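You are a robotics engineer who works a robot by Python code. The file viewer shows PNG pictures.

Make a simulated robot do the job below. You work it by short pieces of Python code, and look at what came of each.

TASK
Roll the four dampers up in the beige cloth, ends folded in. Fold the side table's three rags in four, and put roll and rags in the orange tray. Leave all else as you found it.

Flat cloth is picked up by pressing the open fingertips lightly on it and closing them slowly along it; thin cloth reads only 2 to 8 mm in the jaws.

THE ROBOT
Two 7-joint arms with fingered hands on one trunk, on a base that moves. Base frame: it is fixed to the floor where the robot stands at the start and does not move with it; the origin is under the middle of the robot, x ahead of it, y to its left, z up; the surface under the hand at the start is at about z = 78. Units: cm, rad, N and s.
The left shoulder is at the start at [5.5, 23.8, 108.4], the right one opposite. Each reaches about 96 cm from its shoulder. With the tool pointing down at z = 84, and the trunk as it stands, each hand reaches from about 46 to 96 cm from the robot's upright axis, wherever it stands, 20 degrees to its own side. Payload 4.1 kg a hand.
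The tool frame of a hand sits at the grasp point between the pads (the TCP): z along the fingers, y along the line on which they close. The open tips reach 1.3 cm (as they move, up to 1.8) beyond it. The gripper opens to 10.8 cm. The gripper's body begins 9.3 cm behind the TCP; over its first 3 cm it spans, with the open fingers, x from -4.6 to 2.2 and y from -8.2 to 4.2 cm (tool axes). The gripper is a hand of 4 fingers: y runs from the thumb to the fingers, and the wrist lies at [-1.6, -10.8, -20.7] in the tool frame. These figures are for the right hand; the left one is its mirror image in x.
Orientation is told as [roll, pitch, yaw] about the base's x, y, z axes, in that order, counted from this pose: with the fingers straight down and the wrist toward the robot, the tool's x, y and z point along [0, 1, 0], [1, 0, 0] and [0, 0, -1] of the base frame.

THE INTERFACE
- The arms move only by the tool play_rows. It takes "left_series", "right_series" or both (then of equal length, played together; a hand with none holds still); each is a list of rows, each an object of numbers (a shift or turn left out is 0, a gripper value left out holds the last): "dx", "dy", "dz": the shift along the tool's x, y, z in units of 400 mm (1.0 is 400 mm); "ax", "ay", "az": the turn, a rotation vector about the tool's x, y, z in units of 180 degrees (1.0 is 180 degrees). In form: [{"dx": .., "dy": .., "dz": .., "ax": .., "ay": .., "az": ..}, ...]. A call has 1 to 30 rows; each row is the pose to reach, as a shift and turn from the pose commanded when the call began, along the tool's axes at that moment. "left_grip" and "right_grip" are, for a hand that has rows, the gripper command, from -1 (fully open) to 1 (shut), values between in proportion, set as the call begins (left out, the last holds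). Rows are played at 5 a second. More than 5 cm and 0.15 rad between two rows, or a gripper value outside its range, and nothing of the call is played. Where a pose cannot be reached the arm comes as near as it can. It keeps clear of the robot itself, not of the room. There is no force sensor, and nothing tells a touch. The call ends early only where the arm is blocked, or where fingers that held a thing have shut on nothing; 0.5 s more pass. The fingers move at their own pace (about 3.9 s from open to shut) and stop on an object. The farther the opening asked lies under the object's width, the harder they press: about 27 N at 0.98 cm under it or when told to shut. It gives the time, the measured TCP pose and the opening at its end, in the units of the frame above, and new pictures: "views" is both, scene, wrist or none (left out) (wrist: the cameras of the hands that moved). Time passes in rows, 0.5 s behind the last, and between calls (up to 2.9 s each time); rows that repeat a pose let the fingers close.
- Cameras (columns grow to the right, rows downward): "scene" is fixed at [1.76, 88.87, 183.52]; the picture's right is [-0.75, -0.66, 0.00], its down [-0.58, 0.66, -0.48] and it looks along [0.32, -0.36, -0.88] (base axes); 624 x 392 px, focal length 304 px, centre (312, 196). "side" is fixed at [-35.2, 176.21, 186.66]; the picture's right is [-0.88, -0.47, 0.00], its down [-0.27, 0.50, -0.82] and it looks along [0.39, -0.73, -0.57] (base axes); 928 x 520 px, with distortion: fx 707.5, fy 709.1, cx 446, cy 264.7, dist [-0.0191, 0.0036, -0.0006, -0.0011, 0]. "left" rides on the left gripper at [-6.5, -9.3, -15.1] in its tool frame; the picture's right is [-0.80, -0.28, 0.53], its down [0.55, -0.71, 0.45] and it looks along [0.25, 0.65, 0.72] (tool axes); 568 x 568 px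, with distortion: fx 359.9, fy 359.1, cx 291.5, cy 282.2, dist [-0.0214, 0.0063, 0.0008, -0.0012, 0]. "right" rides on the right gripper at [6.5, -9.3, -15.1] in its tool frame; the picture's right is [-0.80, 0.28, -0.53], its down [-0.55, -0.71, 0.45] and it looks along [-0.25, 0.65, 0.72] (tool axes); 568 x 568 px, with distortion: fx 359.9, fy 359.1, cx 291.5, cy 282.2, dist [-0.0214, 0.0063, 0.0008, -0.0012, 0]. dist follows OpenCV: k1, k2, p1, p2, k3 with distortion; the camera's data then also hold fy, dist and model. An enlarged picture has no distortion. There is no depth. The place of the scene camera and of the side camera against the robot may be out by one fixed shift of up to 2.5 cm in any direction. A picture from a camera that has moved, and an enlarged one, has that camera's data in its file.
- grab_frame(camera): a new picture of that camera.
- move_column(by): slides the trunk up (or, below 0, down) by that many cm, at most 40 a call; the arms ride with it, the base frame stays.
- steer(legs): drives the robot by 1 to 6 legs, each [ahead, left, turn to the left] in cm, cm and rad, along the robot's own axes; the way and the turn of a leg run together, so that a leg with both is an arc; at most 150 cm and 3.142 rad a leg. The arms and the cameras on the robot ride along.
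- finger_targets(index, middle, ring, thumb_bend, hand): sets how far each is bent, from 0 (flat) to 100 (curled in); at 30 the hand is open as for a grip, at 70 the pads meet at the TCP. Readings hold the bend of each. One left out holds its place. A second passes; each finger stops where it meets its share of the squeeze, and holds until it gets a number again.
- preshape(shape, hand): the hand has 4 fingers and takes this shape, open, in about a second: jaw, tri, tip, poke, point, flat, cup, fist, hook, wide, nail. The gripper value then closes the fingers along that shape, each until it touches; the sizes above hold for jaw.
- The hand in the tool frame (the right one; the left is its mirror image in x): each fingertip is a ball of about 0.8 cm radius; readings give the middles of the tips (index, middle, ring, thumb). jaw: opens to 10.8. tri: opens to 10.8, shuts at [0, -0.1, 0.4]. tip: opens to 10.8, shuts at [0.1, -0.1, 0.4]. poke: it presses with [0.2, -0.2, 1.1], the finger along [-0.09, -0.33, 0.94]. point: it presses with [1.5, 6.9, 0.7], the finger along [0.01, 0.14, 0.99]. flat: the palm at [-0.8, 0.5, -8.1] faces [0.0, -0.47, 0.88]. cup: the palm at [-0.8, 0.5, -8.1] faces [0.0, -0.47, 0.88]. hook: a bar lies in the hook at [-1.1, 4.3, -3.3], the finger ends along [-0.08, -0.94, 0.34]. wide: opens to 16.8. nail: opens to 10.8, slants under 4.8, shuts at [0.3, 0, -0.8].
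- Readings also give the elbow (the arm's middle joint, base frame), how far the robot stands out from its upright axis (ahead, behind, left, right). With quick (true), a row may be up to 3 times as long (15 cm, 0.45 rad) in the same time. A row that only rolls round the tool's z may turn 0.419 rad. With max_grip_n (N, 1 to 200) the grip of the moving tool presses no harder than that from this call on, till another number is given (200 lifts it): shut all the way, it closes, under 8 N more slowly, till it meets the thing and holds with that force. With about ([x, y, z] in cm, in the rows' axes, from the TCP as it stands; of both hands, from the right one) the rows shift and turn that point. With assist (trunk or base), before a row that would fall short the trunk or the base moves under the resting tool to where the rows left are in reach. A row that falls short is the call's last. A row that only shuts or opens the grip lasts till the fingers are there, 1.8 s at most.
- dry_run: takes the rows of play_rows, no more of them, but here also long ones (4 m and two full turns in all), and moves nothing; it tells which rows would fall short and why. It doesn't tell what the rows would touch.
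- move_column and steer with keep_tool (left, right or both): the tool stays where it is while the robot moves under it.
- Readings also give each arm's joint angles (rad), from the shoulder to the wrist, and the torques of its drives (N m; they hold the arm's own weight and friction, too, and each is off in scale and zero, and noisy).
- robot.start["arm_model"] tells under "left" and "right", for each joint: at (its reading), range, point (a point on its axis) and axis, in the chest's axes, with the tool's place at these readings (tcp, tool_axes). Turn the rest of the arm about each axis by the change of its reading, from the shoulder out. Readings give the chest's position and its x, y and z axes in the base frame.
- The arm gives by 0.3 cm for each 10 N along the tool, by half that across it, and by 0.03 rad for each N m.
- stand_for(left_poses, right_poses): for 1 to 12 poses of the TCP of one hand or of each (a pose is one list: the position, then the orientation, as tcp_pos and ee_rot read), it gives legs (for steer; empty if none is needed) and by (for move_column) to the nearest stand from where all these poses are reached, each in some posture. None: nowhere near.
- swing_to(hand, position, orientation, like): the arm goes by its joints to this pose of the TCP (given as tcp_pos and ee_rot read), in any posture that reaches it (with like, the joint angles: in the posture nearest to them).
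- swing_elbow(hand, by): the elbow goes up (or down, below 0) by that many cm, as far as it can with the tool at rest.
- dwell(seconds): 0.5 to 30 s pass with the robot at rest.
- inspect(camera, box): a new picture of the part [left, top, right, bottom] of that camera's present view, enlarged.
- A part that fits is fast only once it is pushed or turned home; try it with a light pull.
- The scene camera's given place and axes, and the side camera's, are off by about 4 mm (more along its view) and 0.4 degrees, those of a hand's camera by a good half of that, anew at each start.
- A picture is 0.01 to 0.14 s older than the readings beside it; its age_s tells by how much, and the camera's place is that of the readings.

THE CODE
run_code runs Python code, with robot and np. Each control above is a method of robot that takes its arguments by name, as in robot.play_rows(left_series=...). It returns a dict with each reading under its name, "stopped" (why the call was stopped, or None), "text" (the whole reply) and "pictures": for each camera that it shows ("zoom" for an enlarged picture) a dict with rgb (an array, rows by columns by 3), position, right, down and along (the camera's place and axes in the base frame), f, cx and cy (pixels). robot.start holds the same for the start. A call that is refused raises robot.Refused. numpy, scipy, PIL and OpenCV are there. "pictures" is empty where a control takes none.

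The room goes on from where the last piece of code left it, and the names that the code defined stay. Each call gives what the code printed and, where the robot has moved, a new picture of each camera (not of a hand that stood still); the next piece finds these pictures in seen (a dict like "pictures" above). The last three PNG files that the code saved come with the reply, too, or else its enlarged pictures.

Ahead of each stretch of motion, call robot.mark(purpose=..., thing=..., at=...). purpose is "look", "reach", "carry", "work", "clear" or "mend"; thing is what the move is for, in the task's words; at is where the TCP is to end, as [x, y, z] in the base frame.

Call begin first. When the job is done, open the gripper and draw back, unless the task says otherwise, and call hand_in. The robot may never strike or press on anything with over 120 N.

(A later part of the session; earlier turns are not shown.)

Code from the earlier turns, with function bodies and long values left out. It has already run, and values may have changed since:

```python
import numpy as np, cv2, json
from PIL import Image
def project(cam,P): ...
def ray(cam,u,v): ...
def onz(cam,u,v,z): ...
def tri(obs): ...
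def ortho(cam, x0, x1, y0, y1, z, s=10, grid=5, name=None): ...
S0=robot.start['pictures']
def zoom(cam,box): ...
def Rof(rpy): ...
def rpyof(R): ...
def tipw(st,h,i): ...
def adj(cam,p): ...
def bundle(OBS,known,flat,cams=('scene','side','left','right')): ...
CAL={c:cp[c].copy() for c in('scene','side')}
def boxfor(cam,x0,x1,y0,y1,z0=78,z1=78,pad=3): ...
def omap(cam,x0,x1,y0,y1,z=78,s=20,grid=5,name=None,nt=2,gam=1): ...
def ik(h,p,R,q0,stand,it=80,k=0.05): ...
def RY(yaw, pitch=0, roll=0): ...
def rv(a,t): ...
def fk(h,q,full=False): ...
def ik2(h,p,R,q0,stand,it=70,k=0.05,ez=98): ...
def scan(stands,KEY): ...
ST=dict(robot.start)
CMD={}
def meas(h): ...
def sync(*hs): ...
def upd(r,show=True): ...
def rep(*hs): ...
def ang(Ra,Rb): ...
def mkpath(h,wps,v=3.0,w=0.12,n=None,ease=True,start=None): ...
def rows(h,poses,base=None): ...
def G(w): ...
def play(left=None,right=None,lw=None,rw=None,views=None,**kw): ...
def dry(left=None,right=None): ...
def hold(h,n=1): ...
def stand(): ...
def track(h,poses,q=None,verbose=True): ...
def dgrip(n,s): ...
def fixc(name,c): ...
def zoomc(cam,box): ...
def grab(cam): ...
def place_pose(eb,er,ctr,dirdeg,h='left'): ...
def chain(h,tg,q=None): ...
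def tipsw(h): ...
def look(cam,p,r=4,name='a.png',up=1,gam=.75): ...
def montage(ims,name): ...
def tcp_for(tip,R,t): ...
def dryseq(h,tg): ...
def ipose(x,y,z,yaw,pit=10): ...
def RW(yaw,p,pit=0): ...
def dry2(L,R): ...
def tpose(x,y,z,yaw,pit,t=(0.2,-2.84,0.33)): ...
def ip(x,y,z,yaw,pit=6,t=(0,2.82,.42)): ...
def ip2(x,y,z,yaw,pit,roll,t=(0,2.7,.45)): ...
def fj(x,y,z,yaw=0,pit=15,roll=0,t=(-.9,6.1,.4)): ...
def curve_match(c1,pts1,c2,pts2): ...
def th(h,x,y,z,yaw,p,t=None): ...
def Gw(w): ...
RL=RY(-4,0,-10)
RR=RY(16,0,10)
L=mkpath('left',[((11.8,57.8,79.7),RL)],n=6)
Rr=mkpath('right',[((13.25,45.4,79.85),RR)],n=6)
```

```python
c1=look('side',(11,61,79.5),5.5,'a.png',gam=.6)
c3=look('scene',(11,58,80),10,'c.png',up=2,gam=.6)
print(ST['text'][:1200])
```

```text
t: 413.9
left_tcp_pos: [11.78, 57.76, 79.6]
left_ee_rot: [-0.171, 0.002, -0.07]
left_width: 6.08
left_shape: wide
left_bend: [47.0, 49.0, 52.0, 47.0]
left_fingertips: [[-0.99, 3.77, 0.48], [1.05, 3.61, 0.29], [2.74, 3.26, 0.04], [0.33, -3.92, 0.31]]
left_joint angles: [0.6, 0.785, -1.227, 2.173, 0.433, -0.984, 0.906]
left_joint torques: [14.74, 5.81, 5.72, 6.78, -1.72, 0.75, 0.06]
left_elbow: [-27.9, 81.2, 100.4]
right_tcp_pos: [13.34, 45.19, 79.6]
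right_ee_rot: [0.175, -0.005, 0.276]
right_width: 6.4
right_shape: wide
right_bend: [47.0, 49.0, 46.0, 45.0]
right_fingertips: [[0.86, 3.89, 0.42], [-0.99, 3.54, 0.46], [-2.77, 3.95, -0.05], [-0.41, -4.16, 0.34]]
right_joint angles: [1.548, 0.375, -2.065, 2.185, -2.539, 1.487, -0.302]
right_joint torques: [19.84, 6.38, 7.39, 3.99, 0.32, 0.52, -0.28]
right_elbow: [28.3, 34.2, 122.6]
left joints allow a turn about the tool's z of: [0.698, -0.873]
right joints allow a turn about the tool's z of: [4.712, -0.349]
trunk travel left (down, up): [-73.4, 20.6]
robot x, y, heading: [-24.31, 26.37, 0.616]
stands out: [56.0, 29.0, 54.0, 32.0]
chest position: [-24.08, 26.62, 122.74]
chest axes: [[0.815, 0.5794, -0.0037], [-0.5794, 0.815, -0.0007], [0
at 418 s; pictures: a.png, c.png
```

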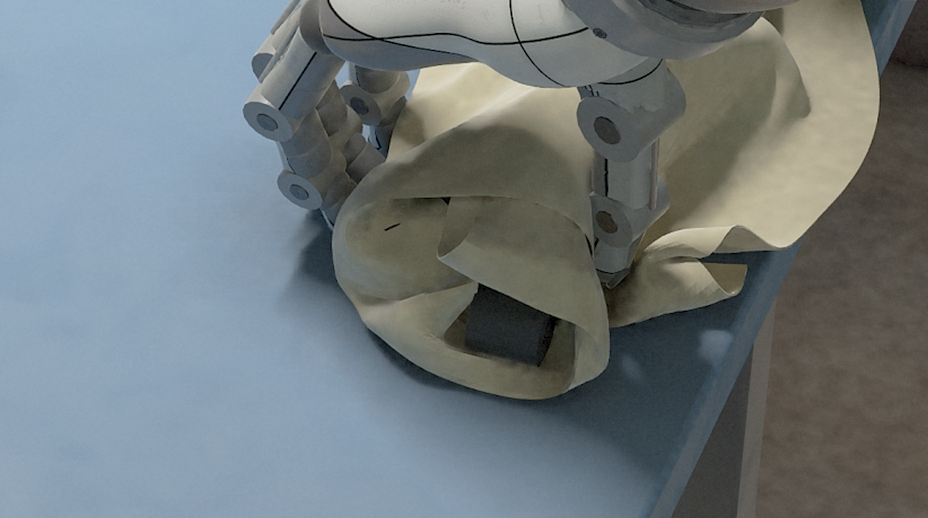

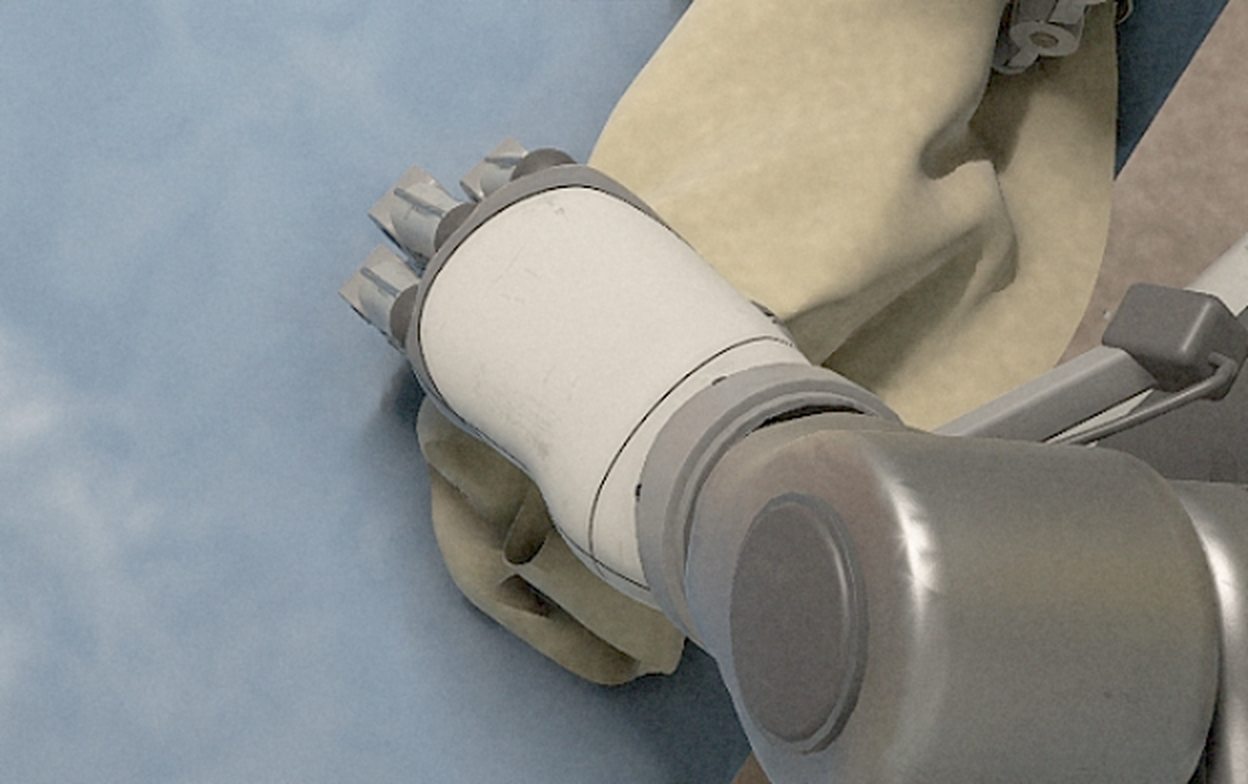

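```python
r=robot.grab_frame(camera='left')
print([k for k in r.keys()])
print(r['text'][:900])
print(onz(c1,510,325,79.0),onz(c1,540,398,78.2),onz(c1,440,258,81.5))
```

```text
['stopped', 'text', 'taken', 'pictures']
taken
[ 9.13 62.22 79.  ] [ 7.47 63.78 78.2 ] [10.96 63.23 81.5 ]
at 421 s; pictures: none, as the robot has not moved
```

```python
c2=look('left',(11,55,79),11,'b.png')
c3=look('right',(12,48,79),11,'c.png')
c1=look('side',(11,61,79.5),5.5,'a.png',gam=.6)
```

```text
at 424 s; pictures: b.png, c.png, a.png
```

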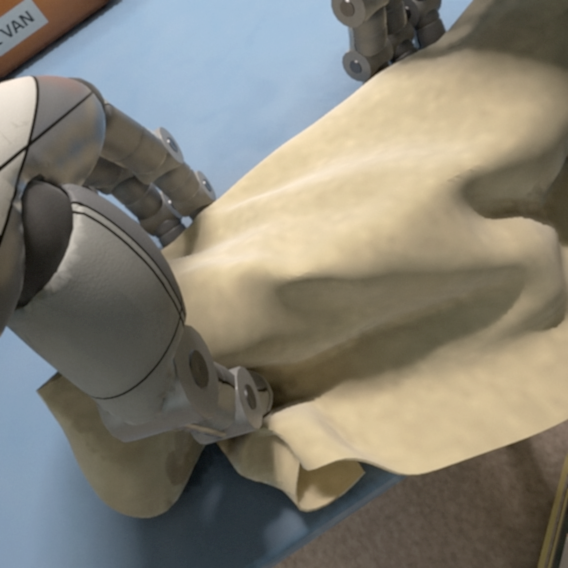

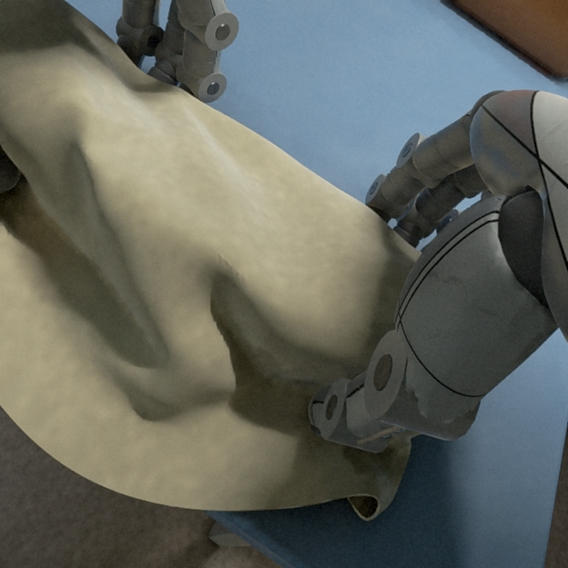

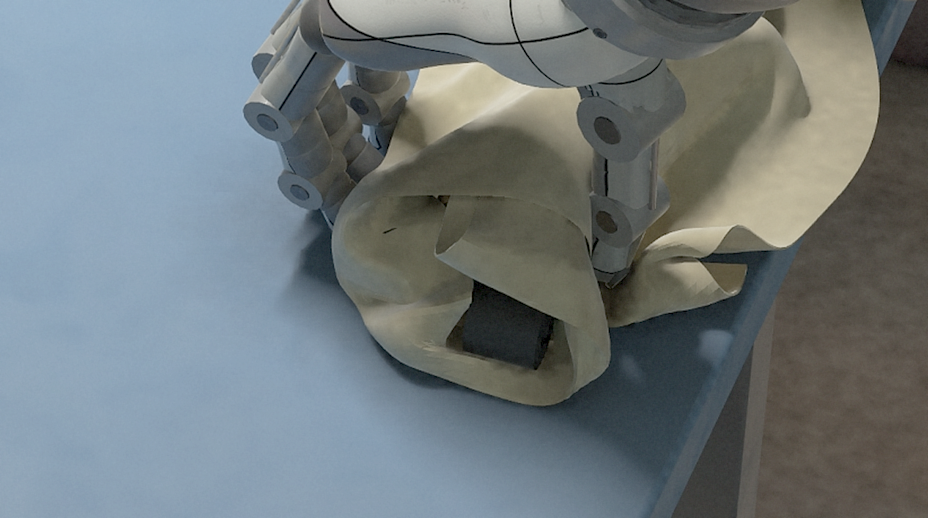

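```python
robot.mark(purpose='work',thing='roll, laid on its tail to close it',at=[24,57.8,85])
pl,pr=CMD['left'][0],CMD['right'][0]
L=mkpath('left',[(pl+[0.3,0,1.5],RL),(pl+[4,0.4,4.5],RL),(pl+[11,1.2,5.5],RL)],n=14)
Rr=mkpath('right',[(pr+[0.3,0,1.5],RR),(pr+[4,0.4,4.5],RR),(pr+[11,1.2,5.5],RR)],n=14)
print(dry2(L,Rr))
r=play(L,Rr)
rep('left');rep('right')
for h in('left','right'): print(h,[tipw(ST,h,i) for i in range(4)])
c1=look('side',(22,56,83),11,'a.png')
c2=look('left',(21,55,83),11,'b.png')
c3=look('right',(21,50,83),11,'c.png')
```

```text
every row is in reach
left [22.82 58.94 85.12] cmd [22.8 59.  85.2] rpy [-9.68  0.11 -4.01] w 7.7 elb [-17.8, 81.2, 104.4] 
   tips [[-0.94, 4.5, 0.49], [0.95, 4.62, 0.41], [2.77, 4.57, 0.13], [0.51, -4.58, 0.41]] 
   q [0.853, 0.66, -1.182, 1.972, 0.679, -1.007, 0.855] tq [19.25, 4.54, 7.33, 5.31, -1.72, 0.78, -0.03]
right [24.27 46.4  85.13] cmd [24.25 46.6  85.35] rpy [ 9.97 -0.17 15.99] w 7.6 elb [31.5, 26.9, 132.1] 
   tips [[0.93, 4.49, 0.44], [-0.83, 4.51, 0.46], [-2.71, 4.55, -0.06], [-0.51, -4.58, 0.3]] 
   q [1.724, 0.642, -2.114, 2.128, -2.48, 1.169, -0.513] tq [20.87, 6.47, 7.84, 1.32, 0.14, 0.52, -0.26]
left [array([27.24, 57.62, 84.79]), array([27.49, 59.48, 84.55]), array([27.57, 61.32, 84.52]), array([18.28, 59.69, 84.64])]
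right [array([28.31, 48.59, 84.87]), array([28.81, 46.93, 84.55]), array([29.38, 45.08, 84.73]), array([19.99, 44.71, 84.73])]
at 428 s; pictures: scene, right, left, side, a.png, b.png, c.png
```

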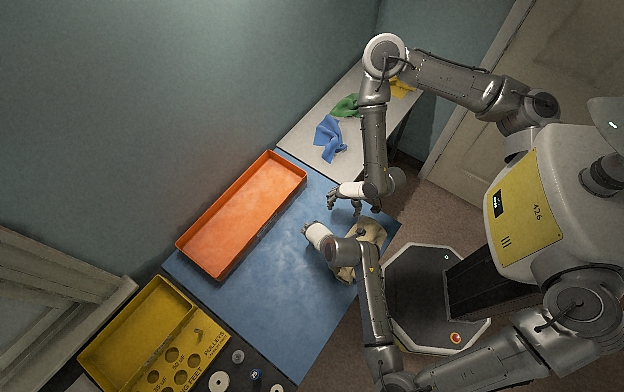

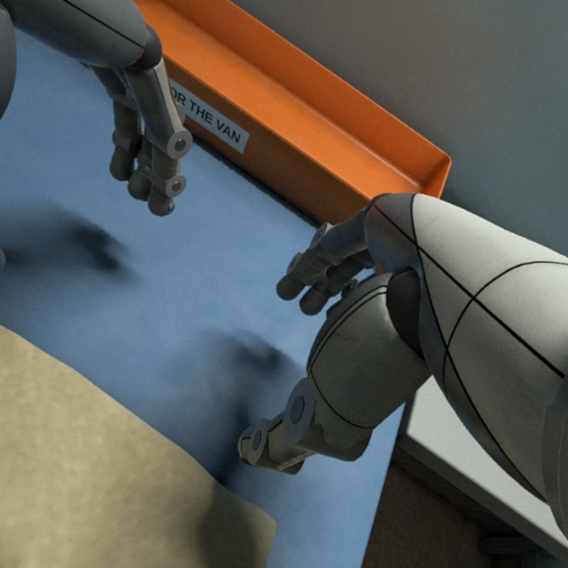

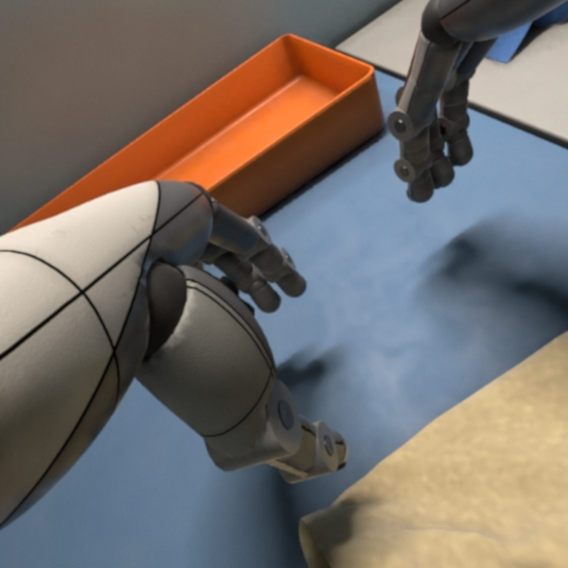

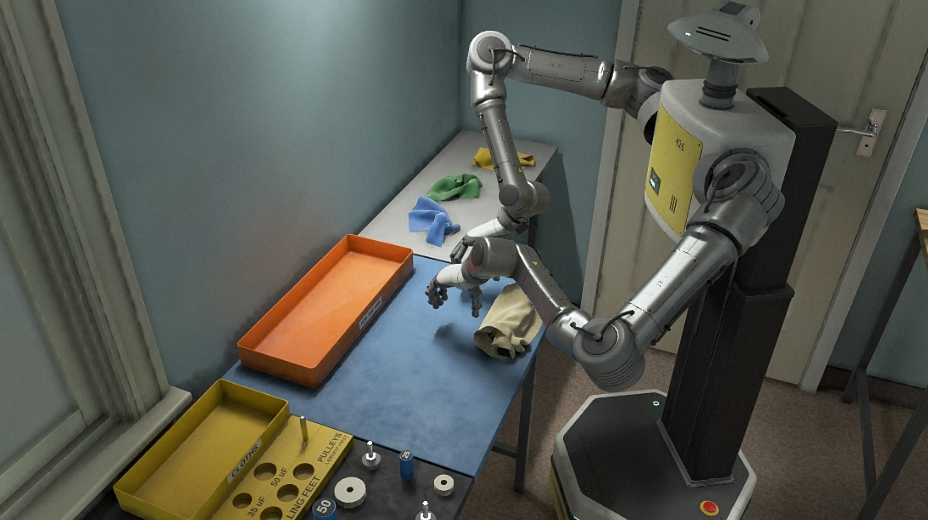

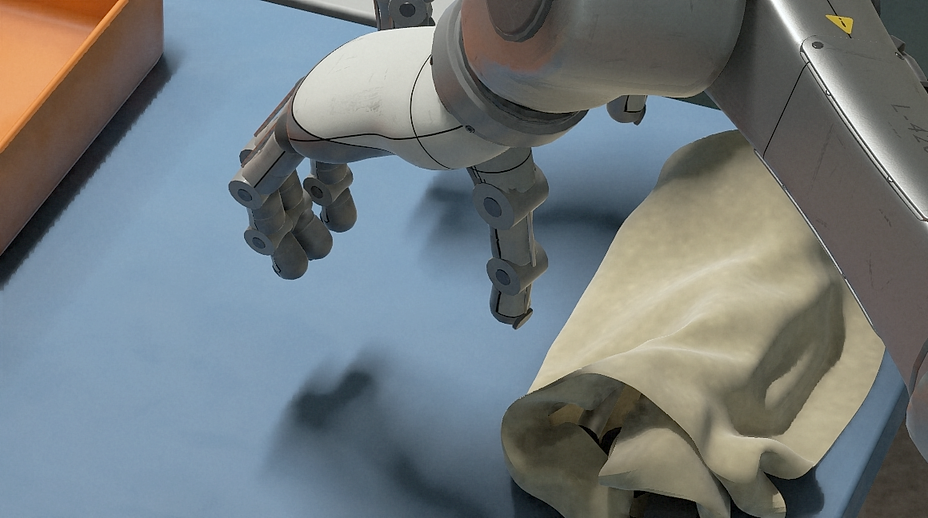

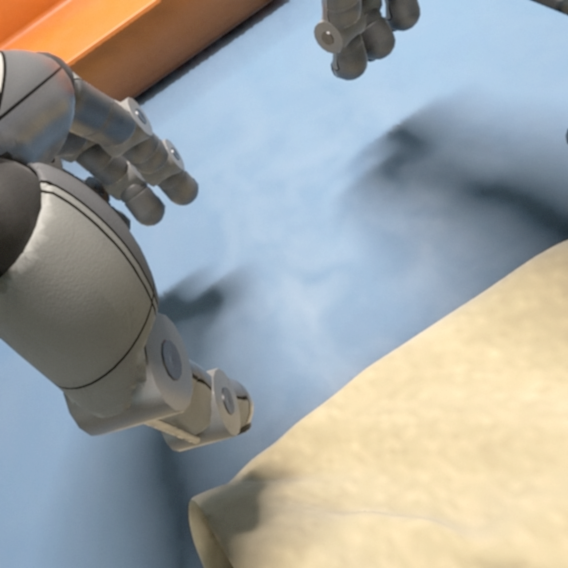

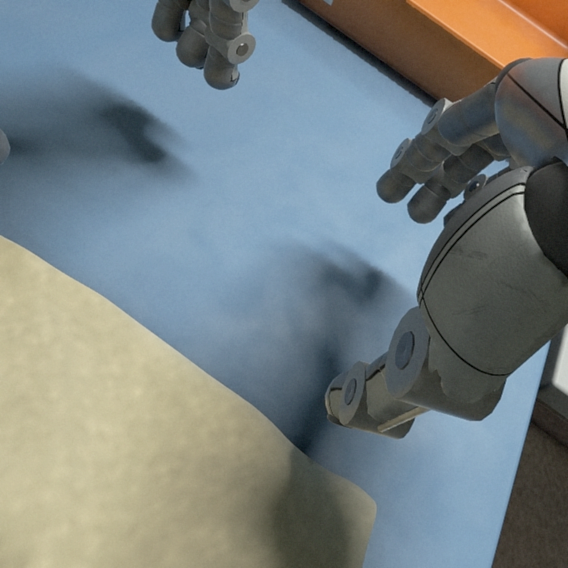

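```python
c1=look('side',(11,57,80),10,'a.png',gam=.6)
c3=look('scene',(11,53,80),15,'c.png',up=2,gam=.6)
c2=look('side',(11,62,80),5.5,'b.png',gam=.55)
```

```text
at 428 s; pictures: a.png, c.png, b.png
```

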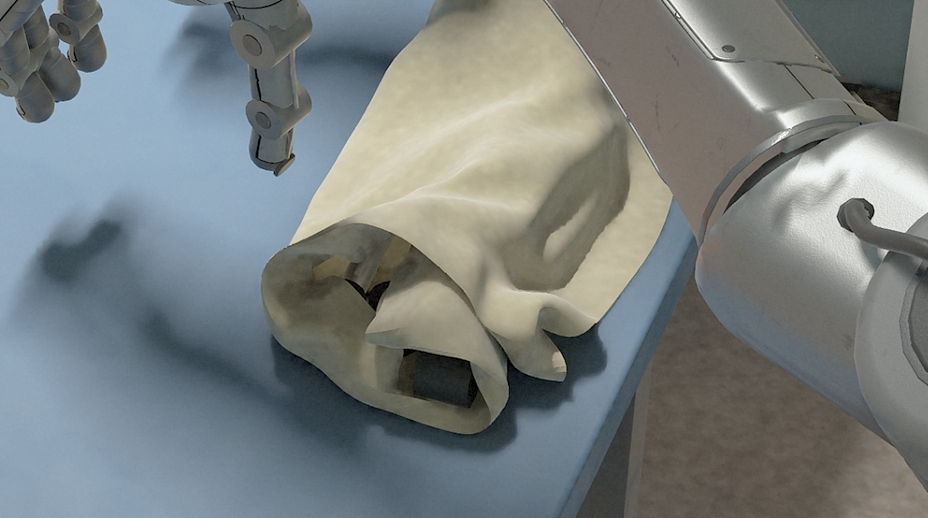

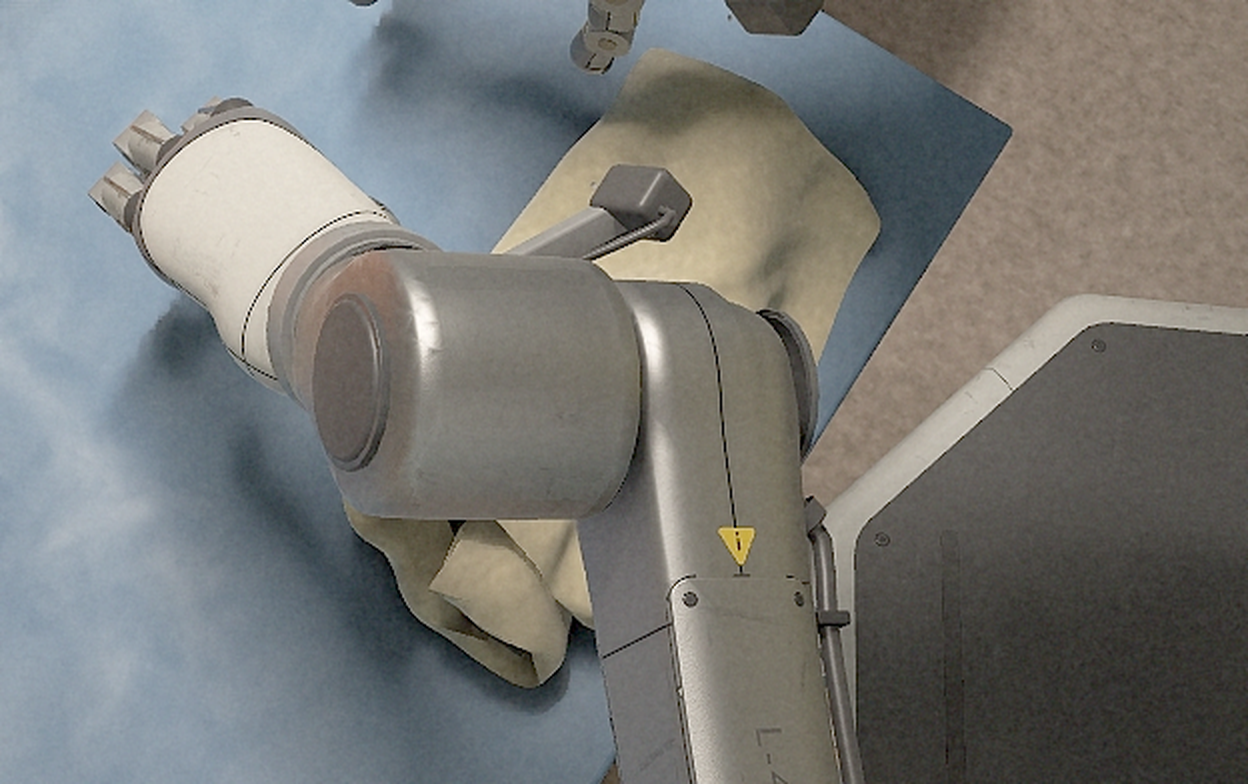

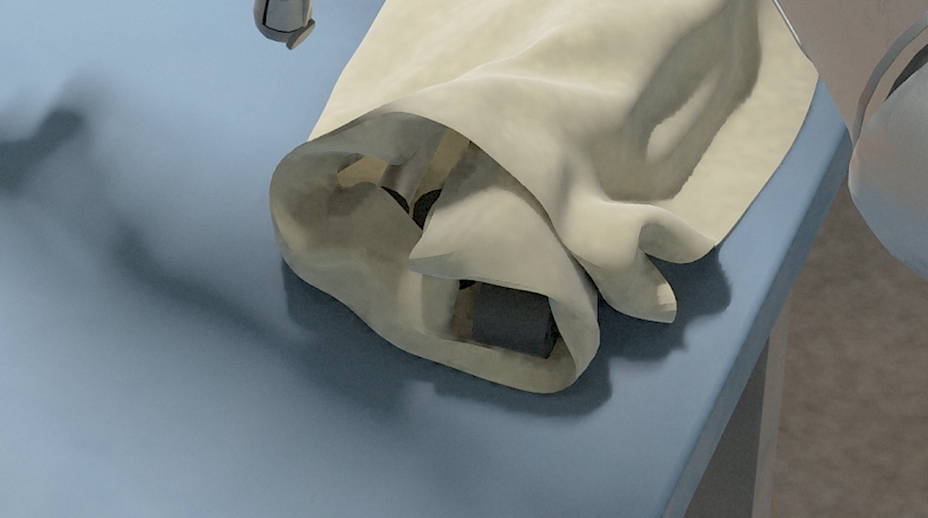

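```python
robot.mark(purpose='mend',thing='roll: damper sticking out, loose tail',at=[9.5,63,85])
r=upd(robot.preshape(shape='tip',hand='left'))
r=upd(robot.preshape(shape='tip',hand='right'))
L=mkpath('left',[((17,63,87),RY(-45,-5,-4)),((9.5,63,86),RY(-85,-18))],v=2.5,w=.12)
Rr=mkpath('right',[((16,43,88),RY(22,2,5)),((8.5,40.5,86.5),RY(30,3))],n=len(L))
print(len(L),dry2(L,Rr))
r=play(L,Rr,lw=6,rw=3.4)
rep('left');rep('right')
c1=look('left',(10,61,79.5),7,'a.png',gam=.6)
c2=look('right',(9,44,79.5),10,'b.png',gam=.6)
c3=look('scene',(11,50,80),15,'c.png',up=2,gam=.6)
```

```text
15 every row is in reach
left [ 9.51 62.98 85.92] cmd [ 9.5 63.  86. ] rpy [  0.11 -17.99 -84.91] w 6.25 elb [-23.1, 86.2, 111.5] 
   tips [[0.0, 3.8, 0.48], [0.97, -0.37, -5.1], [2.71, -0.77, -5.92], [0.43, -3.84, 0.27]] 
   q [0.922, 0.915, -1.091, 1.813, 2.154, -1.11, -1.335] tq [20.09, 7.66, 7.2, 2.86, 0.32, 0.27, 0.04]
right [ 8.54 40.28 86.3 ] cmd [ 8.5 40.5 86.5] rpy [ 0.11  2.98 29.79] w 3.48 elb [25.9, 37.0, 129.1] 
   tips [[0.09, 2.3, 0.41], [-1.07, -0.43, -5.09], [-2.72, -0.78, -5.91], [-0.17, -2.64, 0.33]] 
   q [1.728, 0.335, -2.021, 2.412, -2.358, 1.503, -0.426] tq [17.82, 6.74, 6.03, 3.79, 0.57, 0.53, -0.3]
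at 434 s; pictures: scene, right, left, side, a.png, b.png, c.png
```

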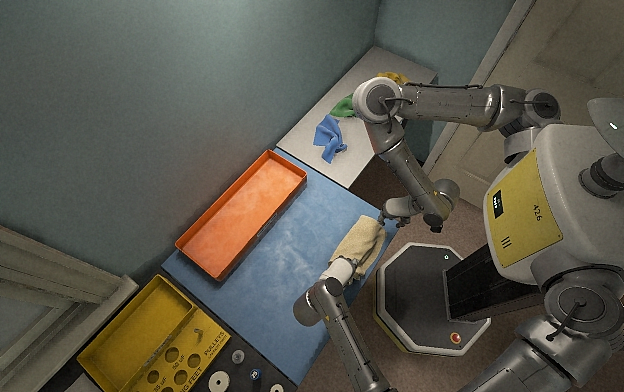

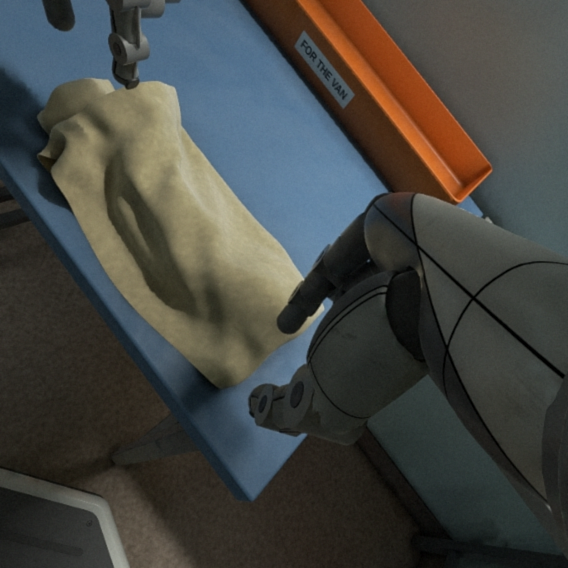

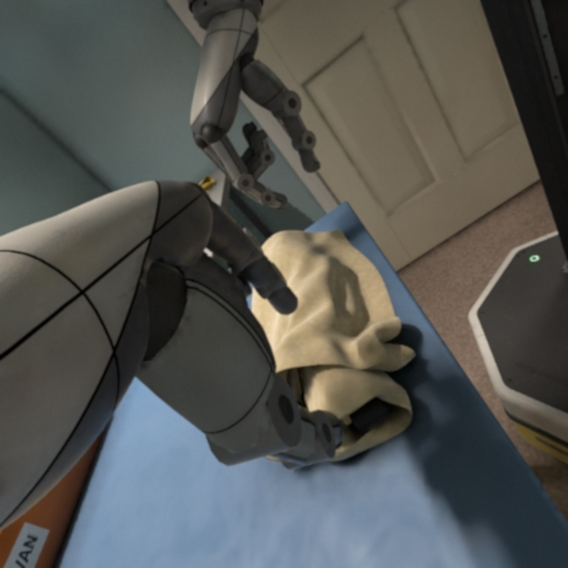

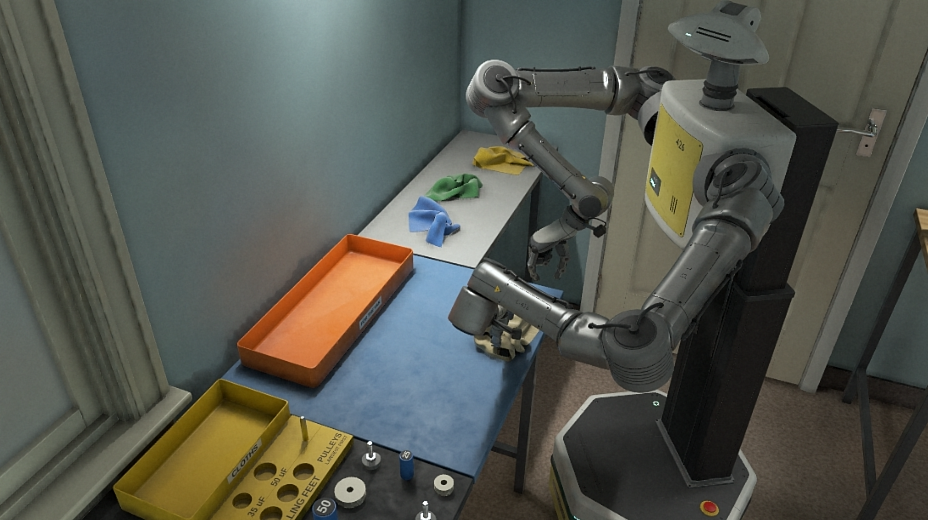

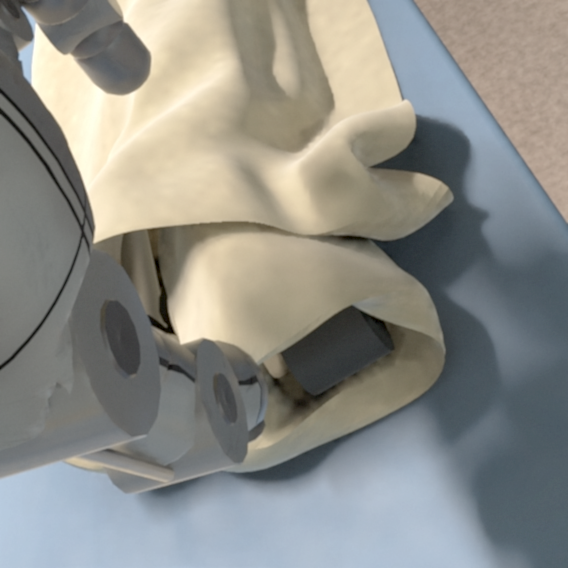

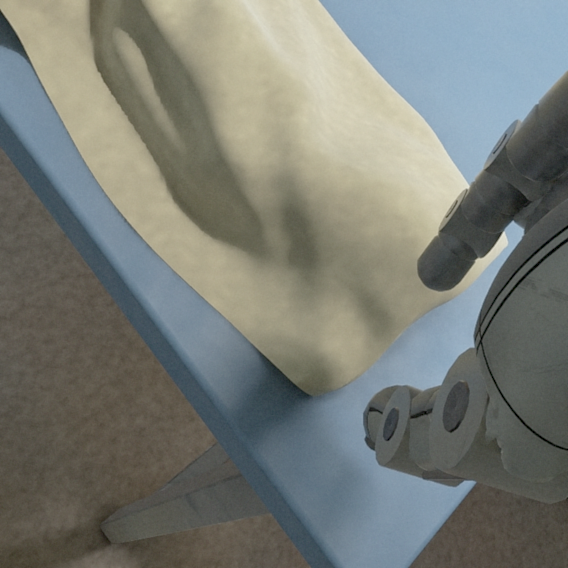

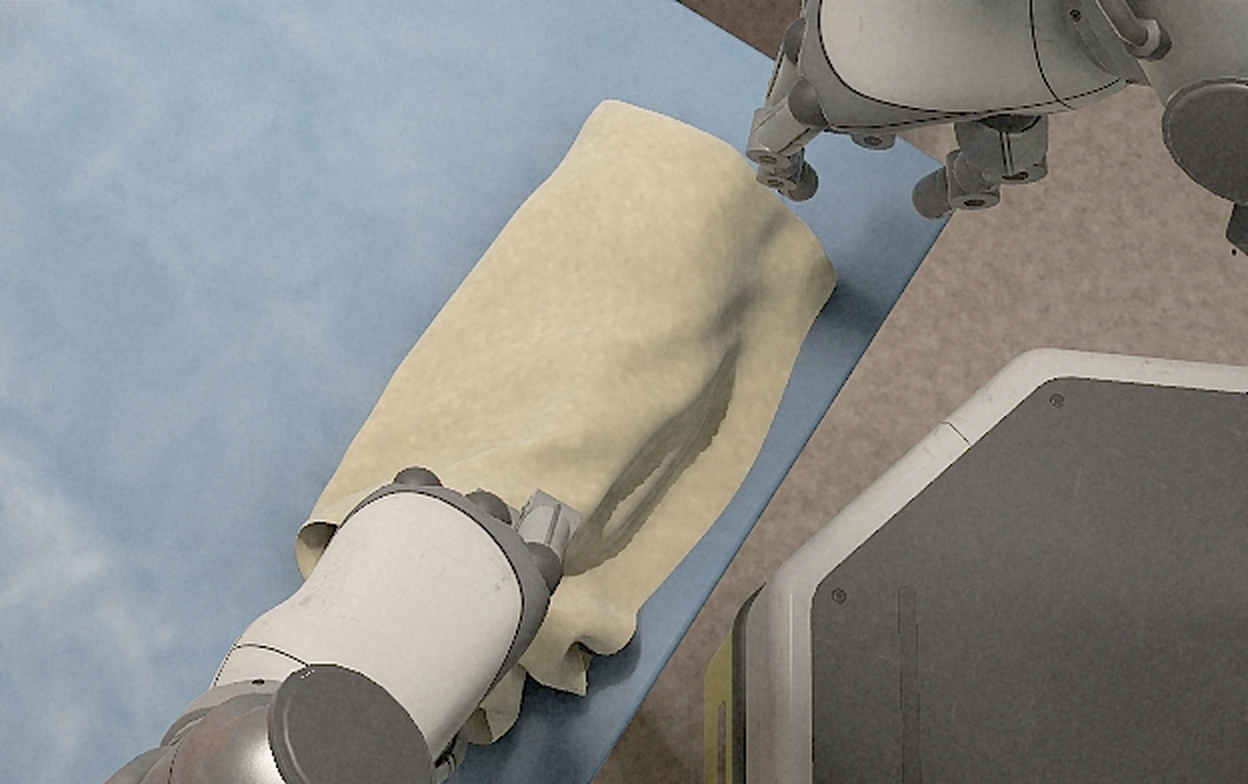

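```python
cS=look('side',(11,62,80),5.5,None)
cS2=look('side',(11,57,80),10,None)
print('eye BR',tri([(c1,392,348),(cS,548,358)]))
print('eye BL',tri([(c1,313,395),(cS,472,338)]))
print('tail strip tip',tri([(c1,453,197),(cS,673,321),(c3,585/2,695/2)]))
print('tail 2nd tip',tri([(c1,408,100),(cS,720,245)]))
print('flap corner',onz(cS,410,260,81))
print('right corner',tri([(c2,312,395),(c3,833/2,288/2)]))
cl=grab('left');cr=grab('right')
a=ortho(cl,0,20,36,68,79.0,s=22,grid=2);b=ortho(cr,0,20,36,68,79.0,s=22,grid=2)
sc=omap('scene',0,20,36,68,z=79.0,s=22,grid=2)
im=Image.new('RGB',(a.width*2,a.height*2))
for i,x in enumerate((a,b,sc)): im.paste(x,((i%2)*a.width,(i//2)*a.height))
im.save('a.png')
```

```text
eye BR (array([ 7.94, 63.41, 78.91]), array([0.02, 0.02]))
eye BL (array([10.07, 63.77, 79.  ]), array([0.03, 0.03]))
tail strip tip (array([ 5.54, 59.86, 78.44]), array([0.08, 0.08, 0.05]))
tail 2nd tip (array([ 5.48, 56.82, 79.04]), array([0.02, 0.02]))
flap corner [12.14 63.7  81.  ]
right corner (array([ 7.94, 40.36, 78.47]), array([0.21, 0.21]))
at 434 s; pictures: a.png
```

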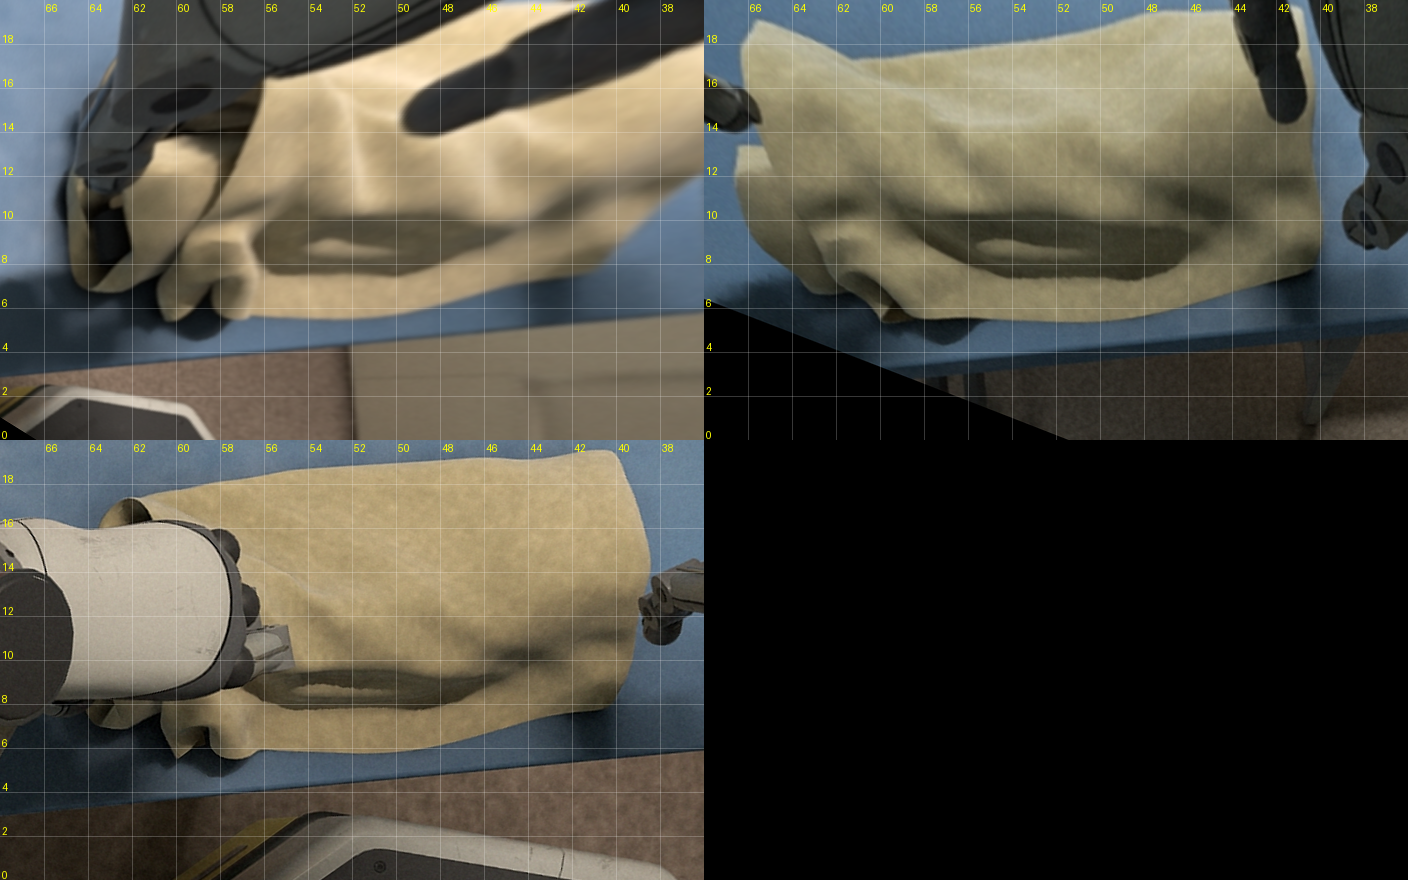

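```python
tt=(0.43,-3.84,0.27);R=RY(-84,-30)
w=lambda x,y,z:(tcp_for((x,y,z),R,tt),R)
L=mkpath('left',[w(8.7,66.6,81.6),w(8.75,65.8,79.7)],n=7)
L+=mkpath('left',[w(9.25,61.9,79.6)],start=L[-1],n=10)
print(dry2(L,hold('right',len(L))))
r=play(L)
rep('left');print(tipsw('left'))
c1=look('left',(10,61,79.5),7,'a.png',gam=.6)
c2=look('side',(11,61,80),7,'b.png',gam=.6)
c3=look('right',(11,50,79.5),12,'c.png',gam=.6)
```

```text
every row is in reach
left [ 9.15 58.71 81.73] cmd [ 9.16 58.68 81.75] rpy [ -0.11 -29.91 -84.22] w 6.28 elb [-23.4, 83.8, 105.7] 
   tips [[0.0, 3.8, 0.48], [0.97, -0.37, -5.1], [2.71, -0.77, -5.92], [0.43, -3.84, 0.27]] 
   q [0.782, 0.81, -1.044, 1.695, 2.258, -1.122, -1.503] tq [18.54, 6.34, 6.66, 4.87, 0.9, 0.16, -0.11]
[array([ 9.5 , 55.19, 83.21]), array([ 9.26, 61.93, 79.58])]
at 438 s; pictures: scene, left, side, a.png, b.png, c.png
```

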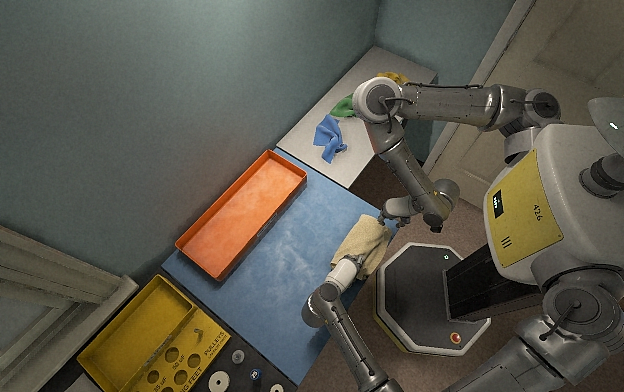

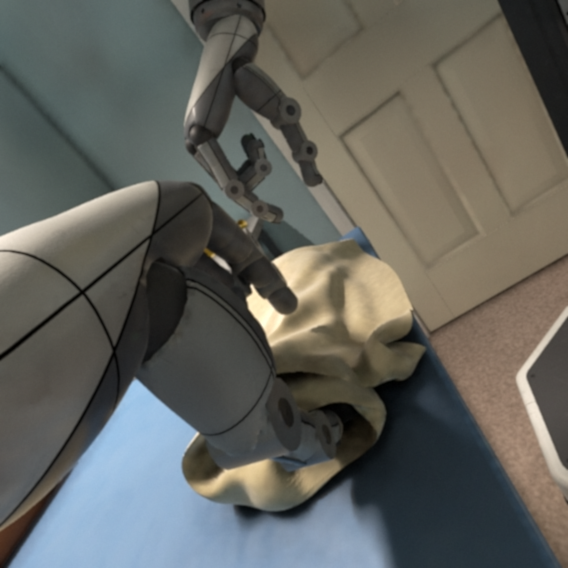

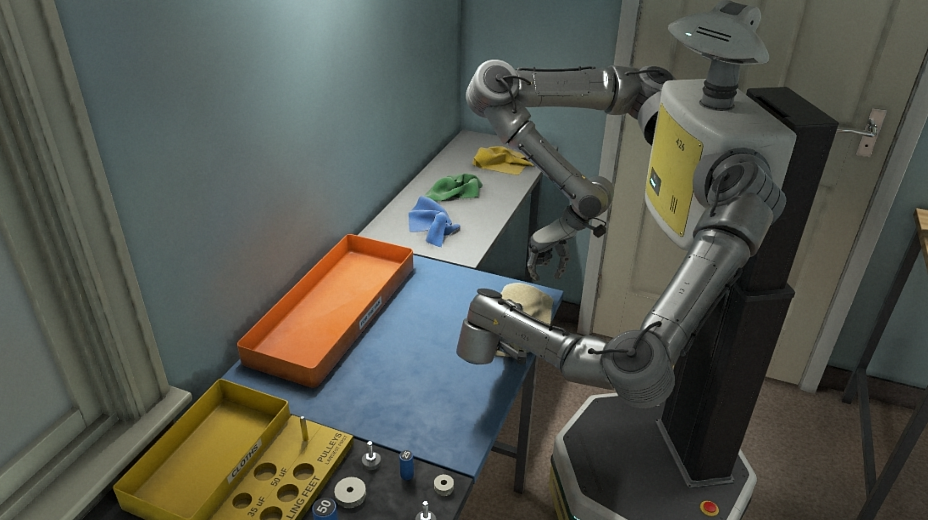

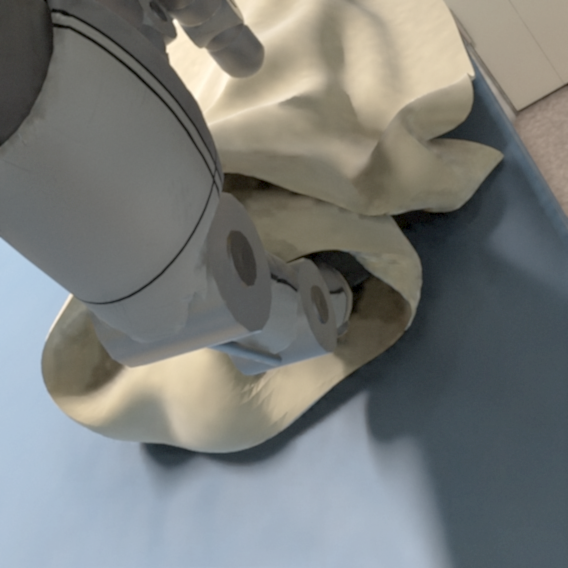

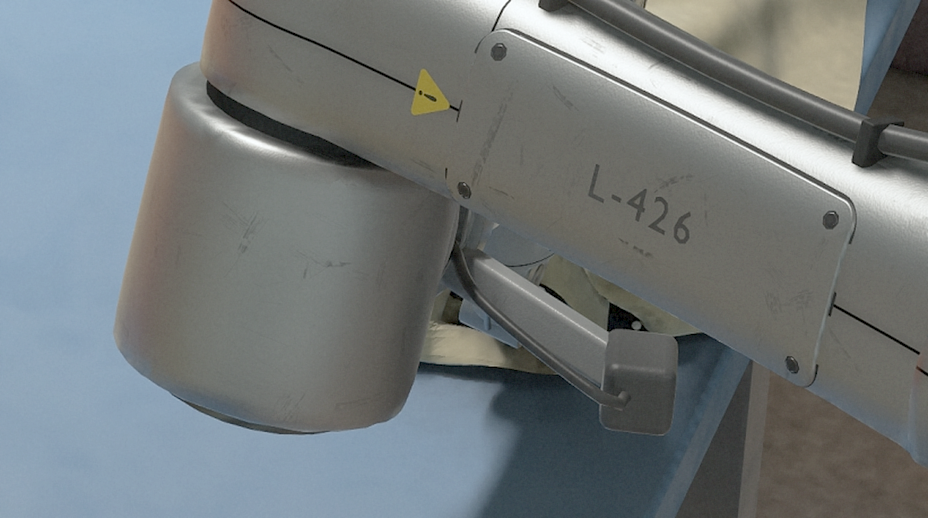

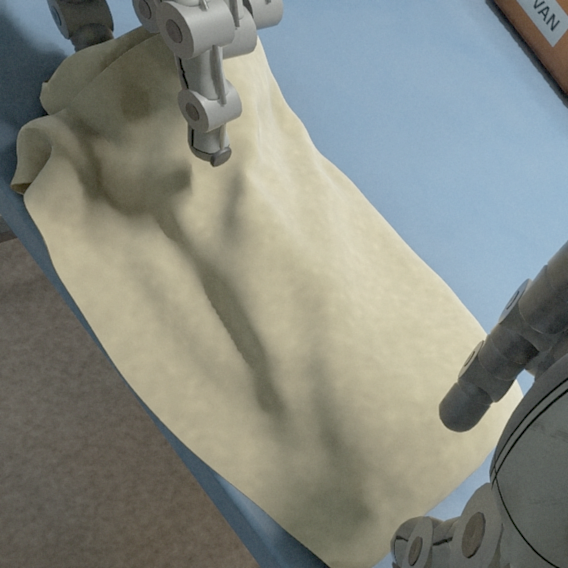

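```python
sc=omap('scene',0,22,33,68,z=79.0,s=26,grid=2,name='a.png',gam=.7)
cr=grab('right');b=ortho(cr,0,22,33,68,79.0,s=26,grid=2,name='b.png')
c3=look('side',(11,46,80),12,'c.png',gam=.6)
```

```text
at 440 s; pictures: a.png, b.png, c.png
```

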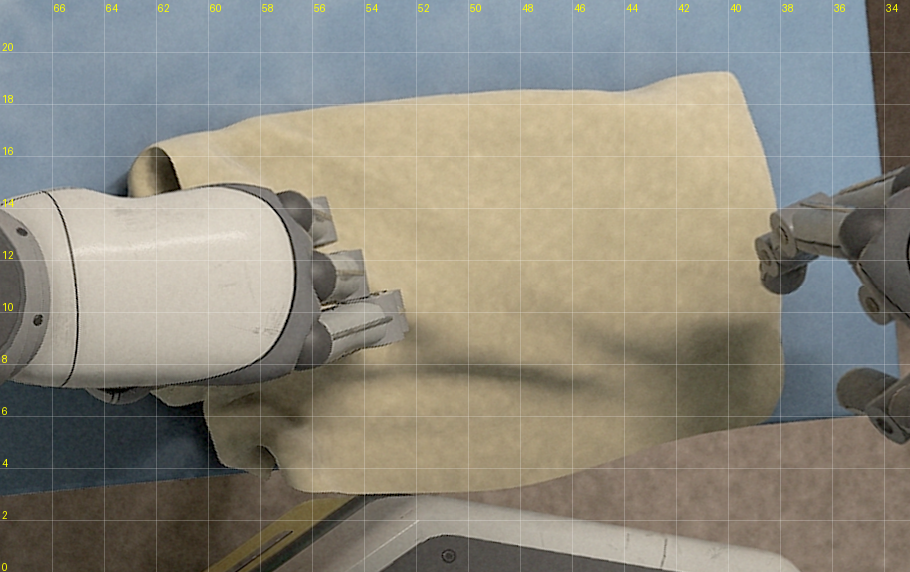

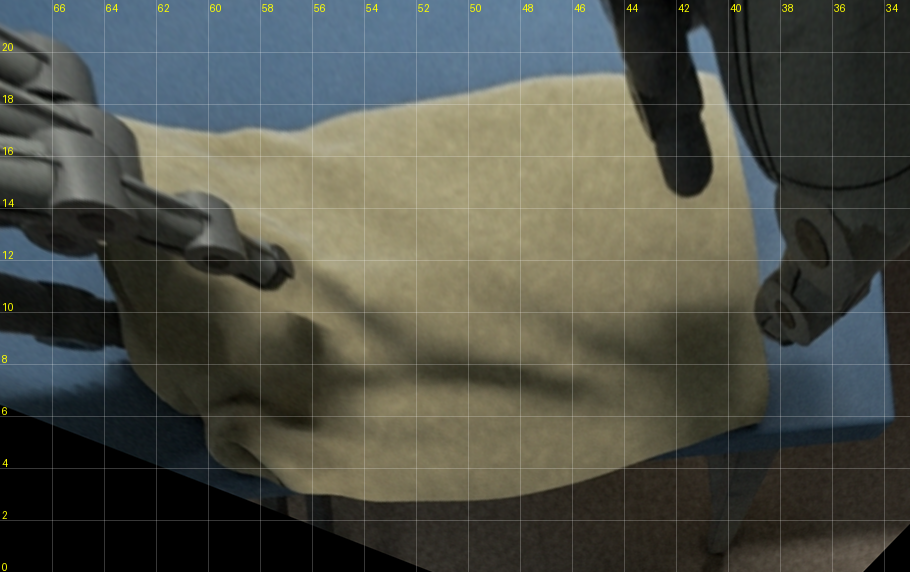

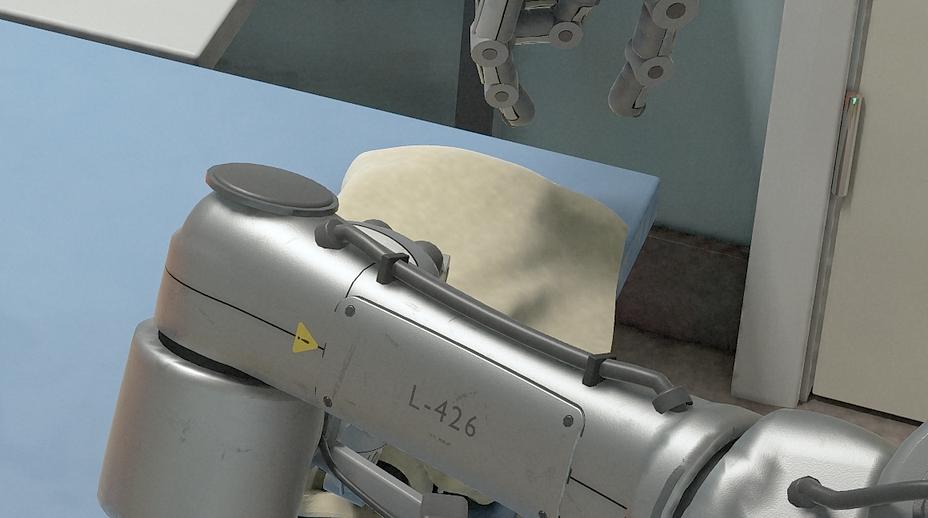

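```python
cs=adj(S0['side'],CAL['side']);cc=adj(S0['scene'],CAL['scene'])
a=ortho(cs,0,66,30,100,78.0,s=10,grid=5);b=ortho(cc,0,66,30,100,78.0,s=10,grid=5)
im=Image.new('RGB',(a.width*2,a.height));im.paste(a,(0,0));im.paste(b,(a.width,0));im.save('a.png')
import os,glob
print(sorted(glob.glob('*.png'))[:80])
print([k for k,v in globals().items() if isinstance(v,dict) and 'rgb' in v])
```

```text
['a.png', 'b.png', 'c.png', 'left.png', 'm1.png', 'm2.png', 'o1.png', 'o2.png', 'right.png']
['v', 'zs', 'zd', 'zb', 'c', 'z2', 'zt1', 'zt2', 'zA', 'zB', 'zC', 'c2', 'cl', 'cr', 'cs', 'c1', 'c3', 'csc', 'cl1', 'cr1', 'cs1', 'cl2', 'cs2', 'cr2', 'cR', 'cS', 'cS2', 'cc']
at 440 s; pictures: a.png
```

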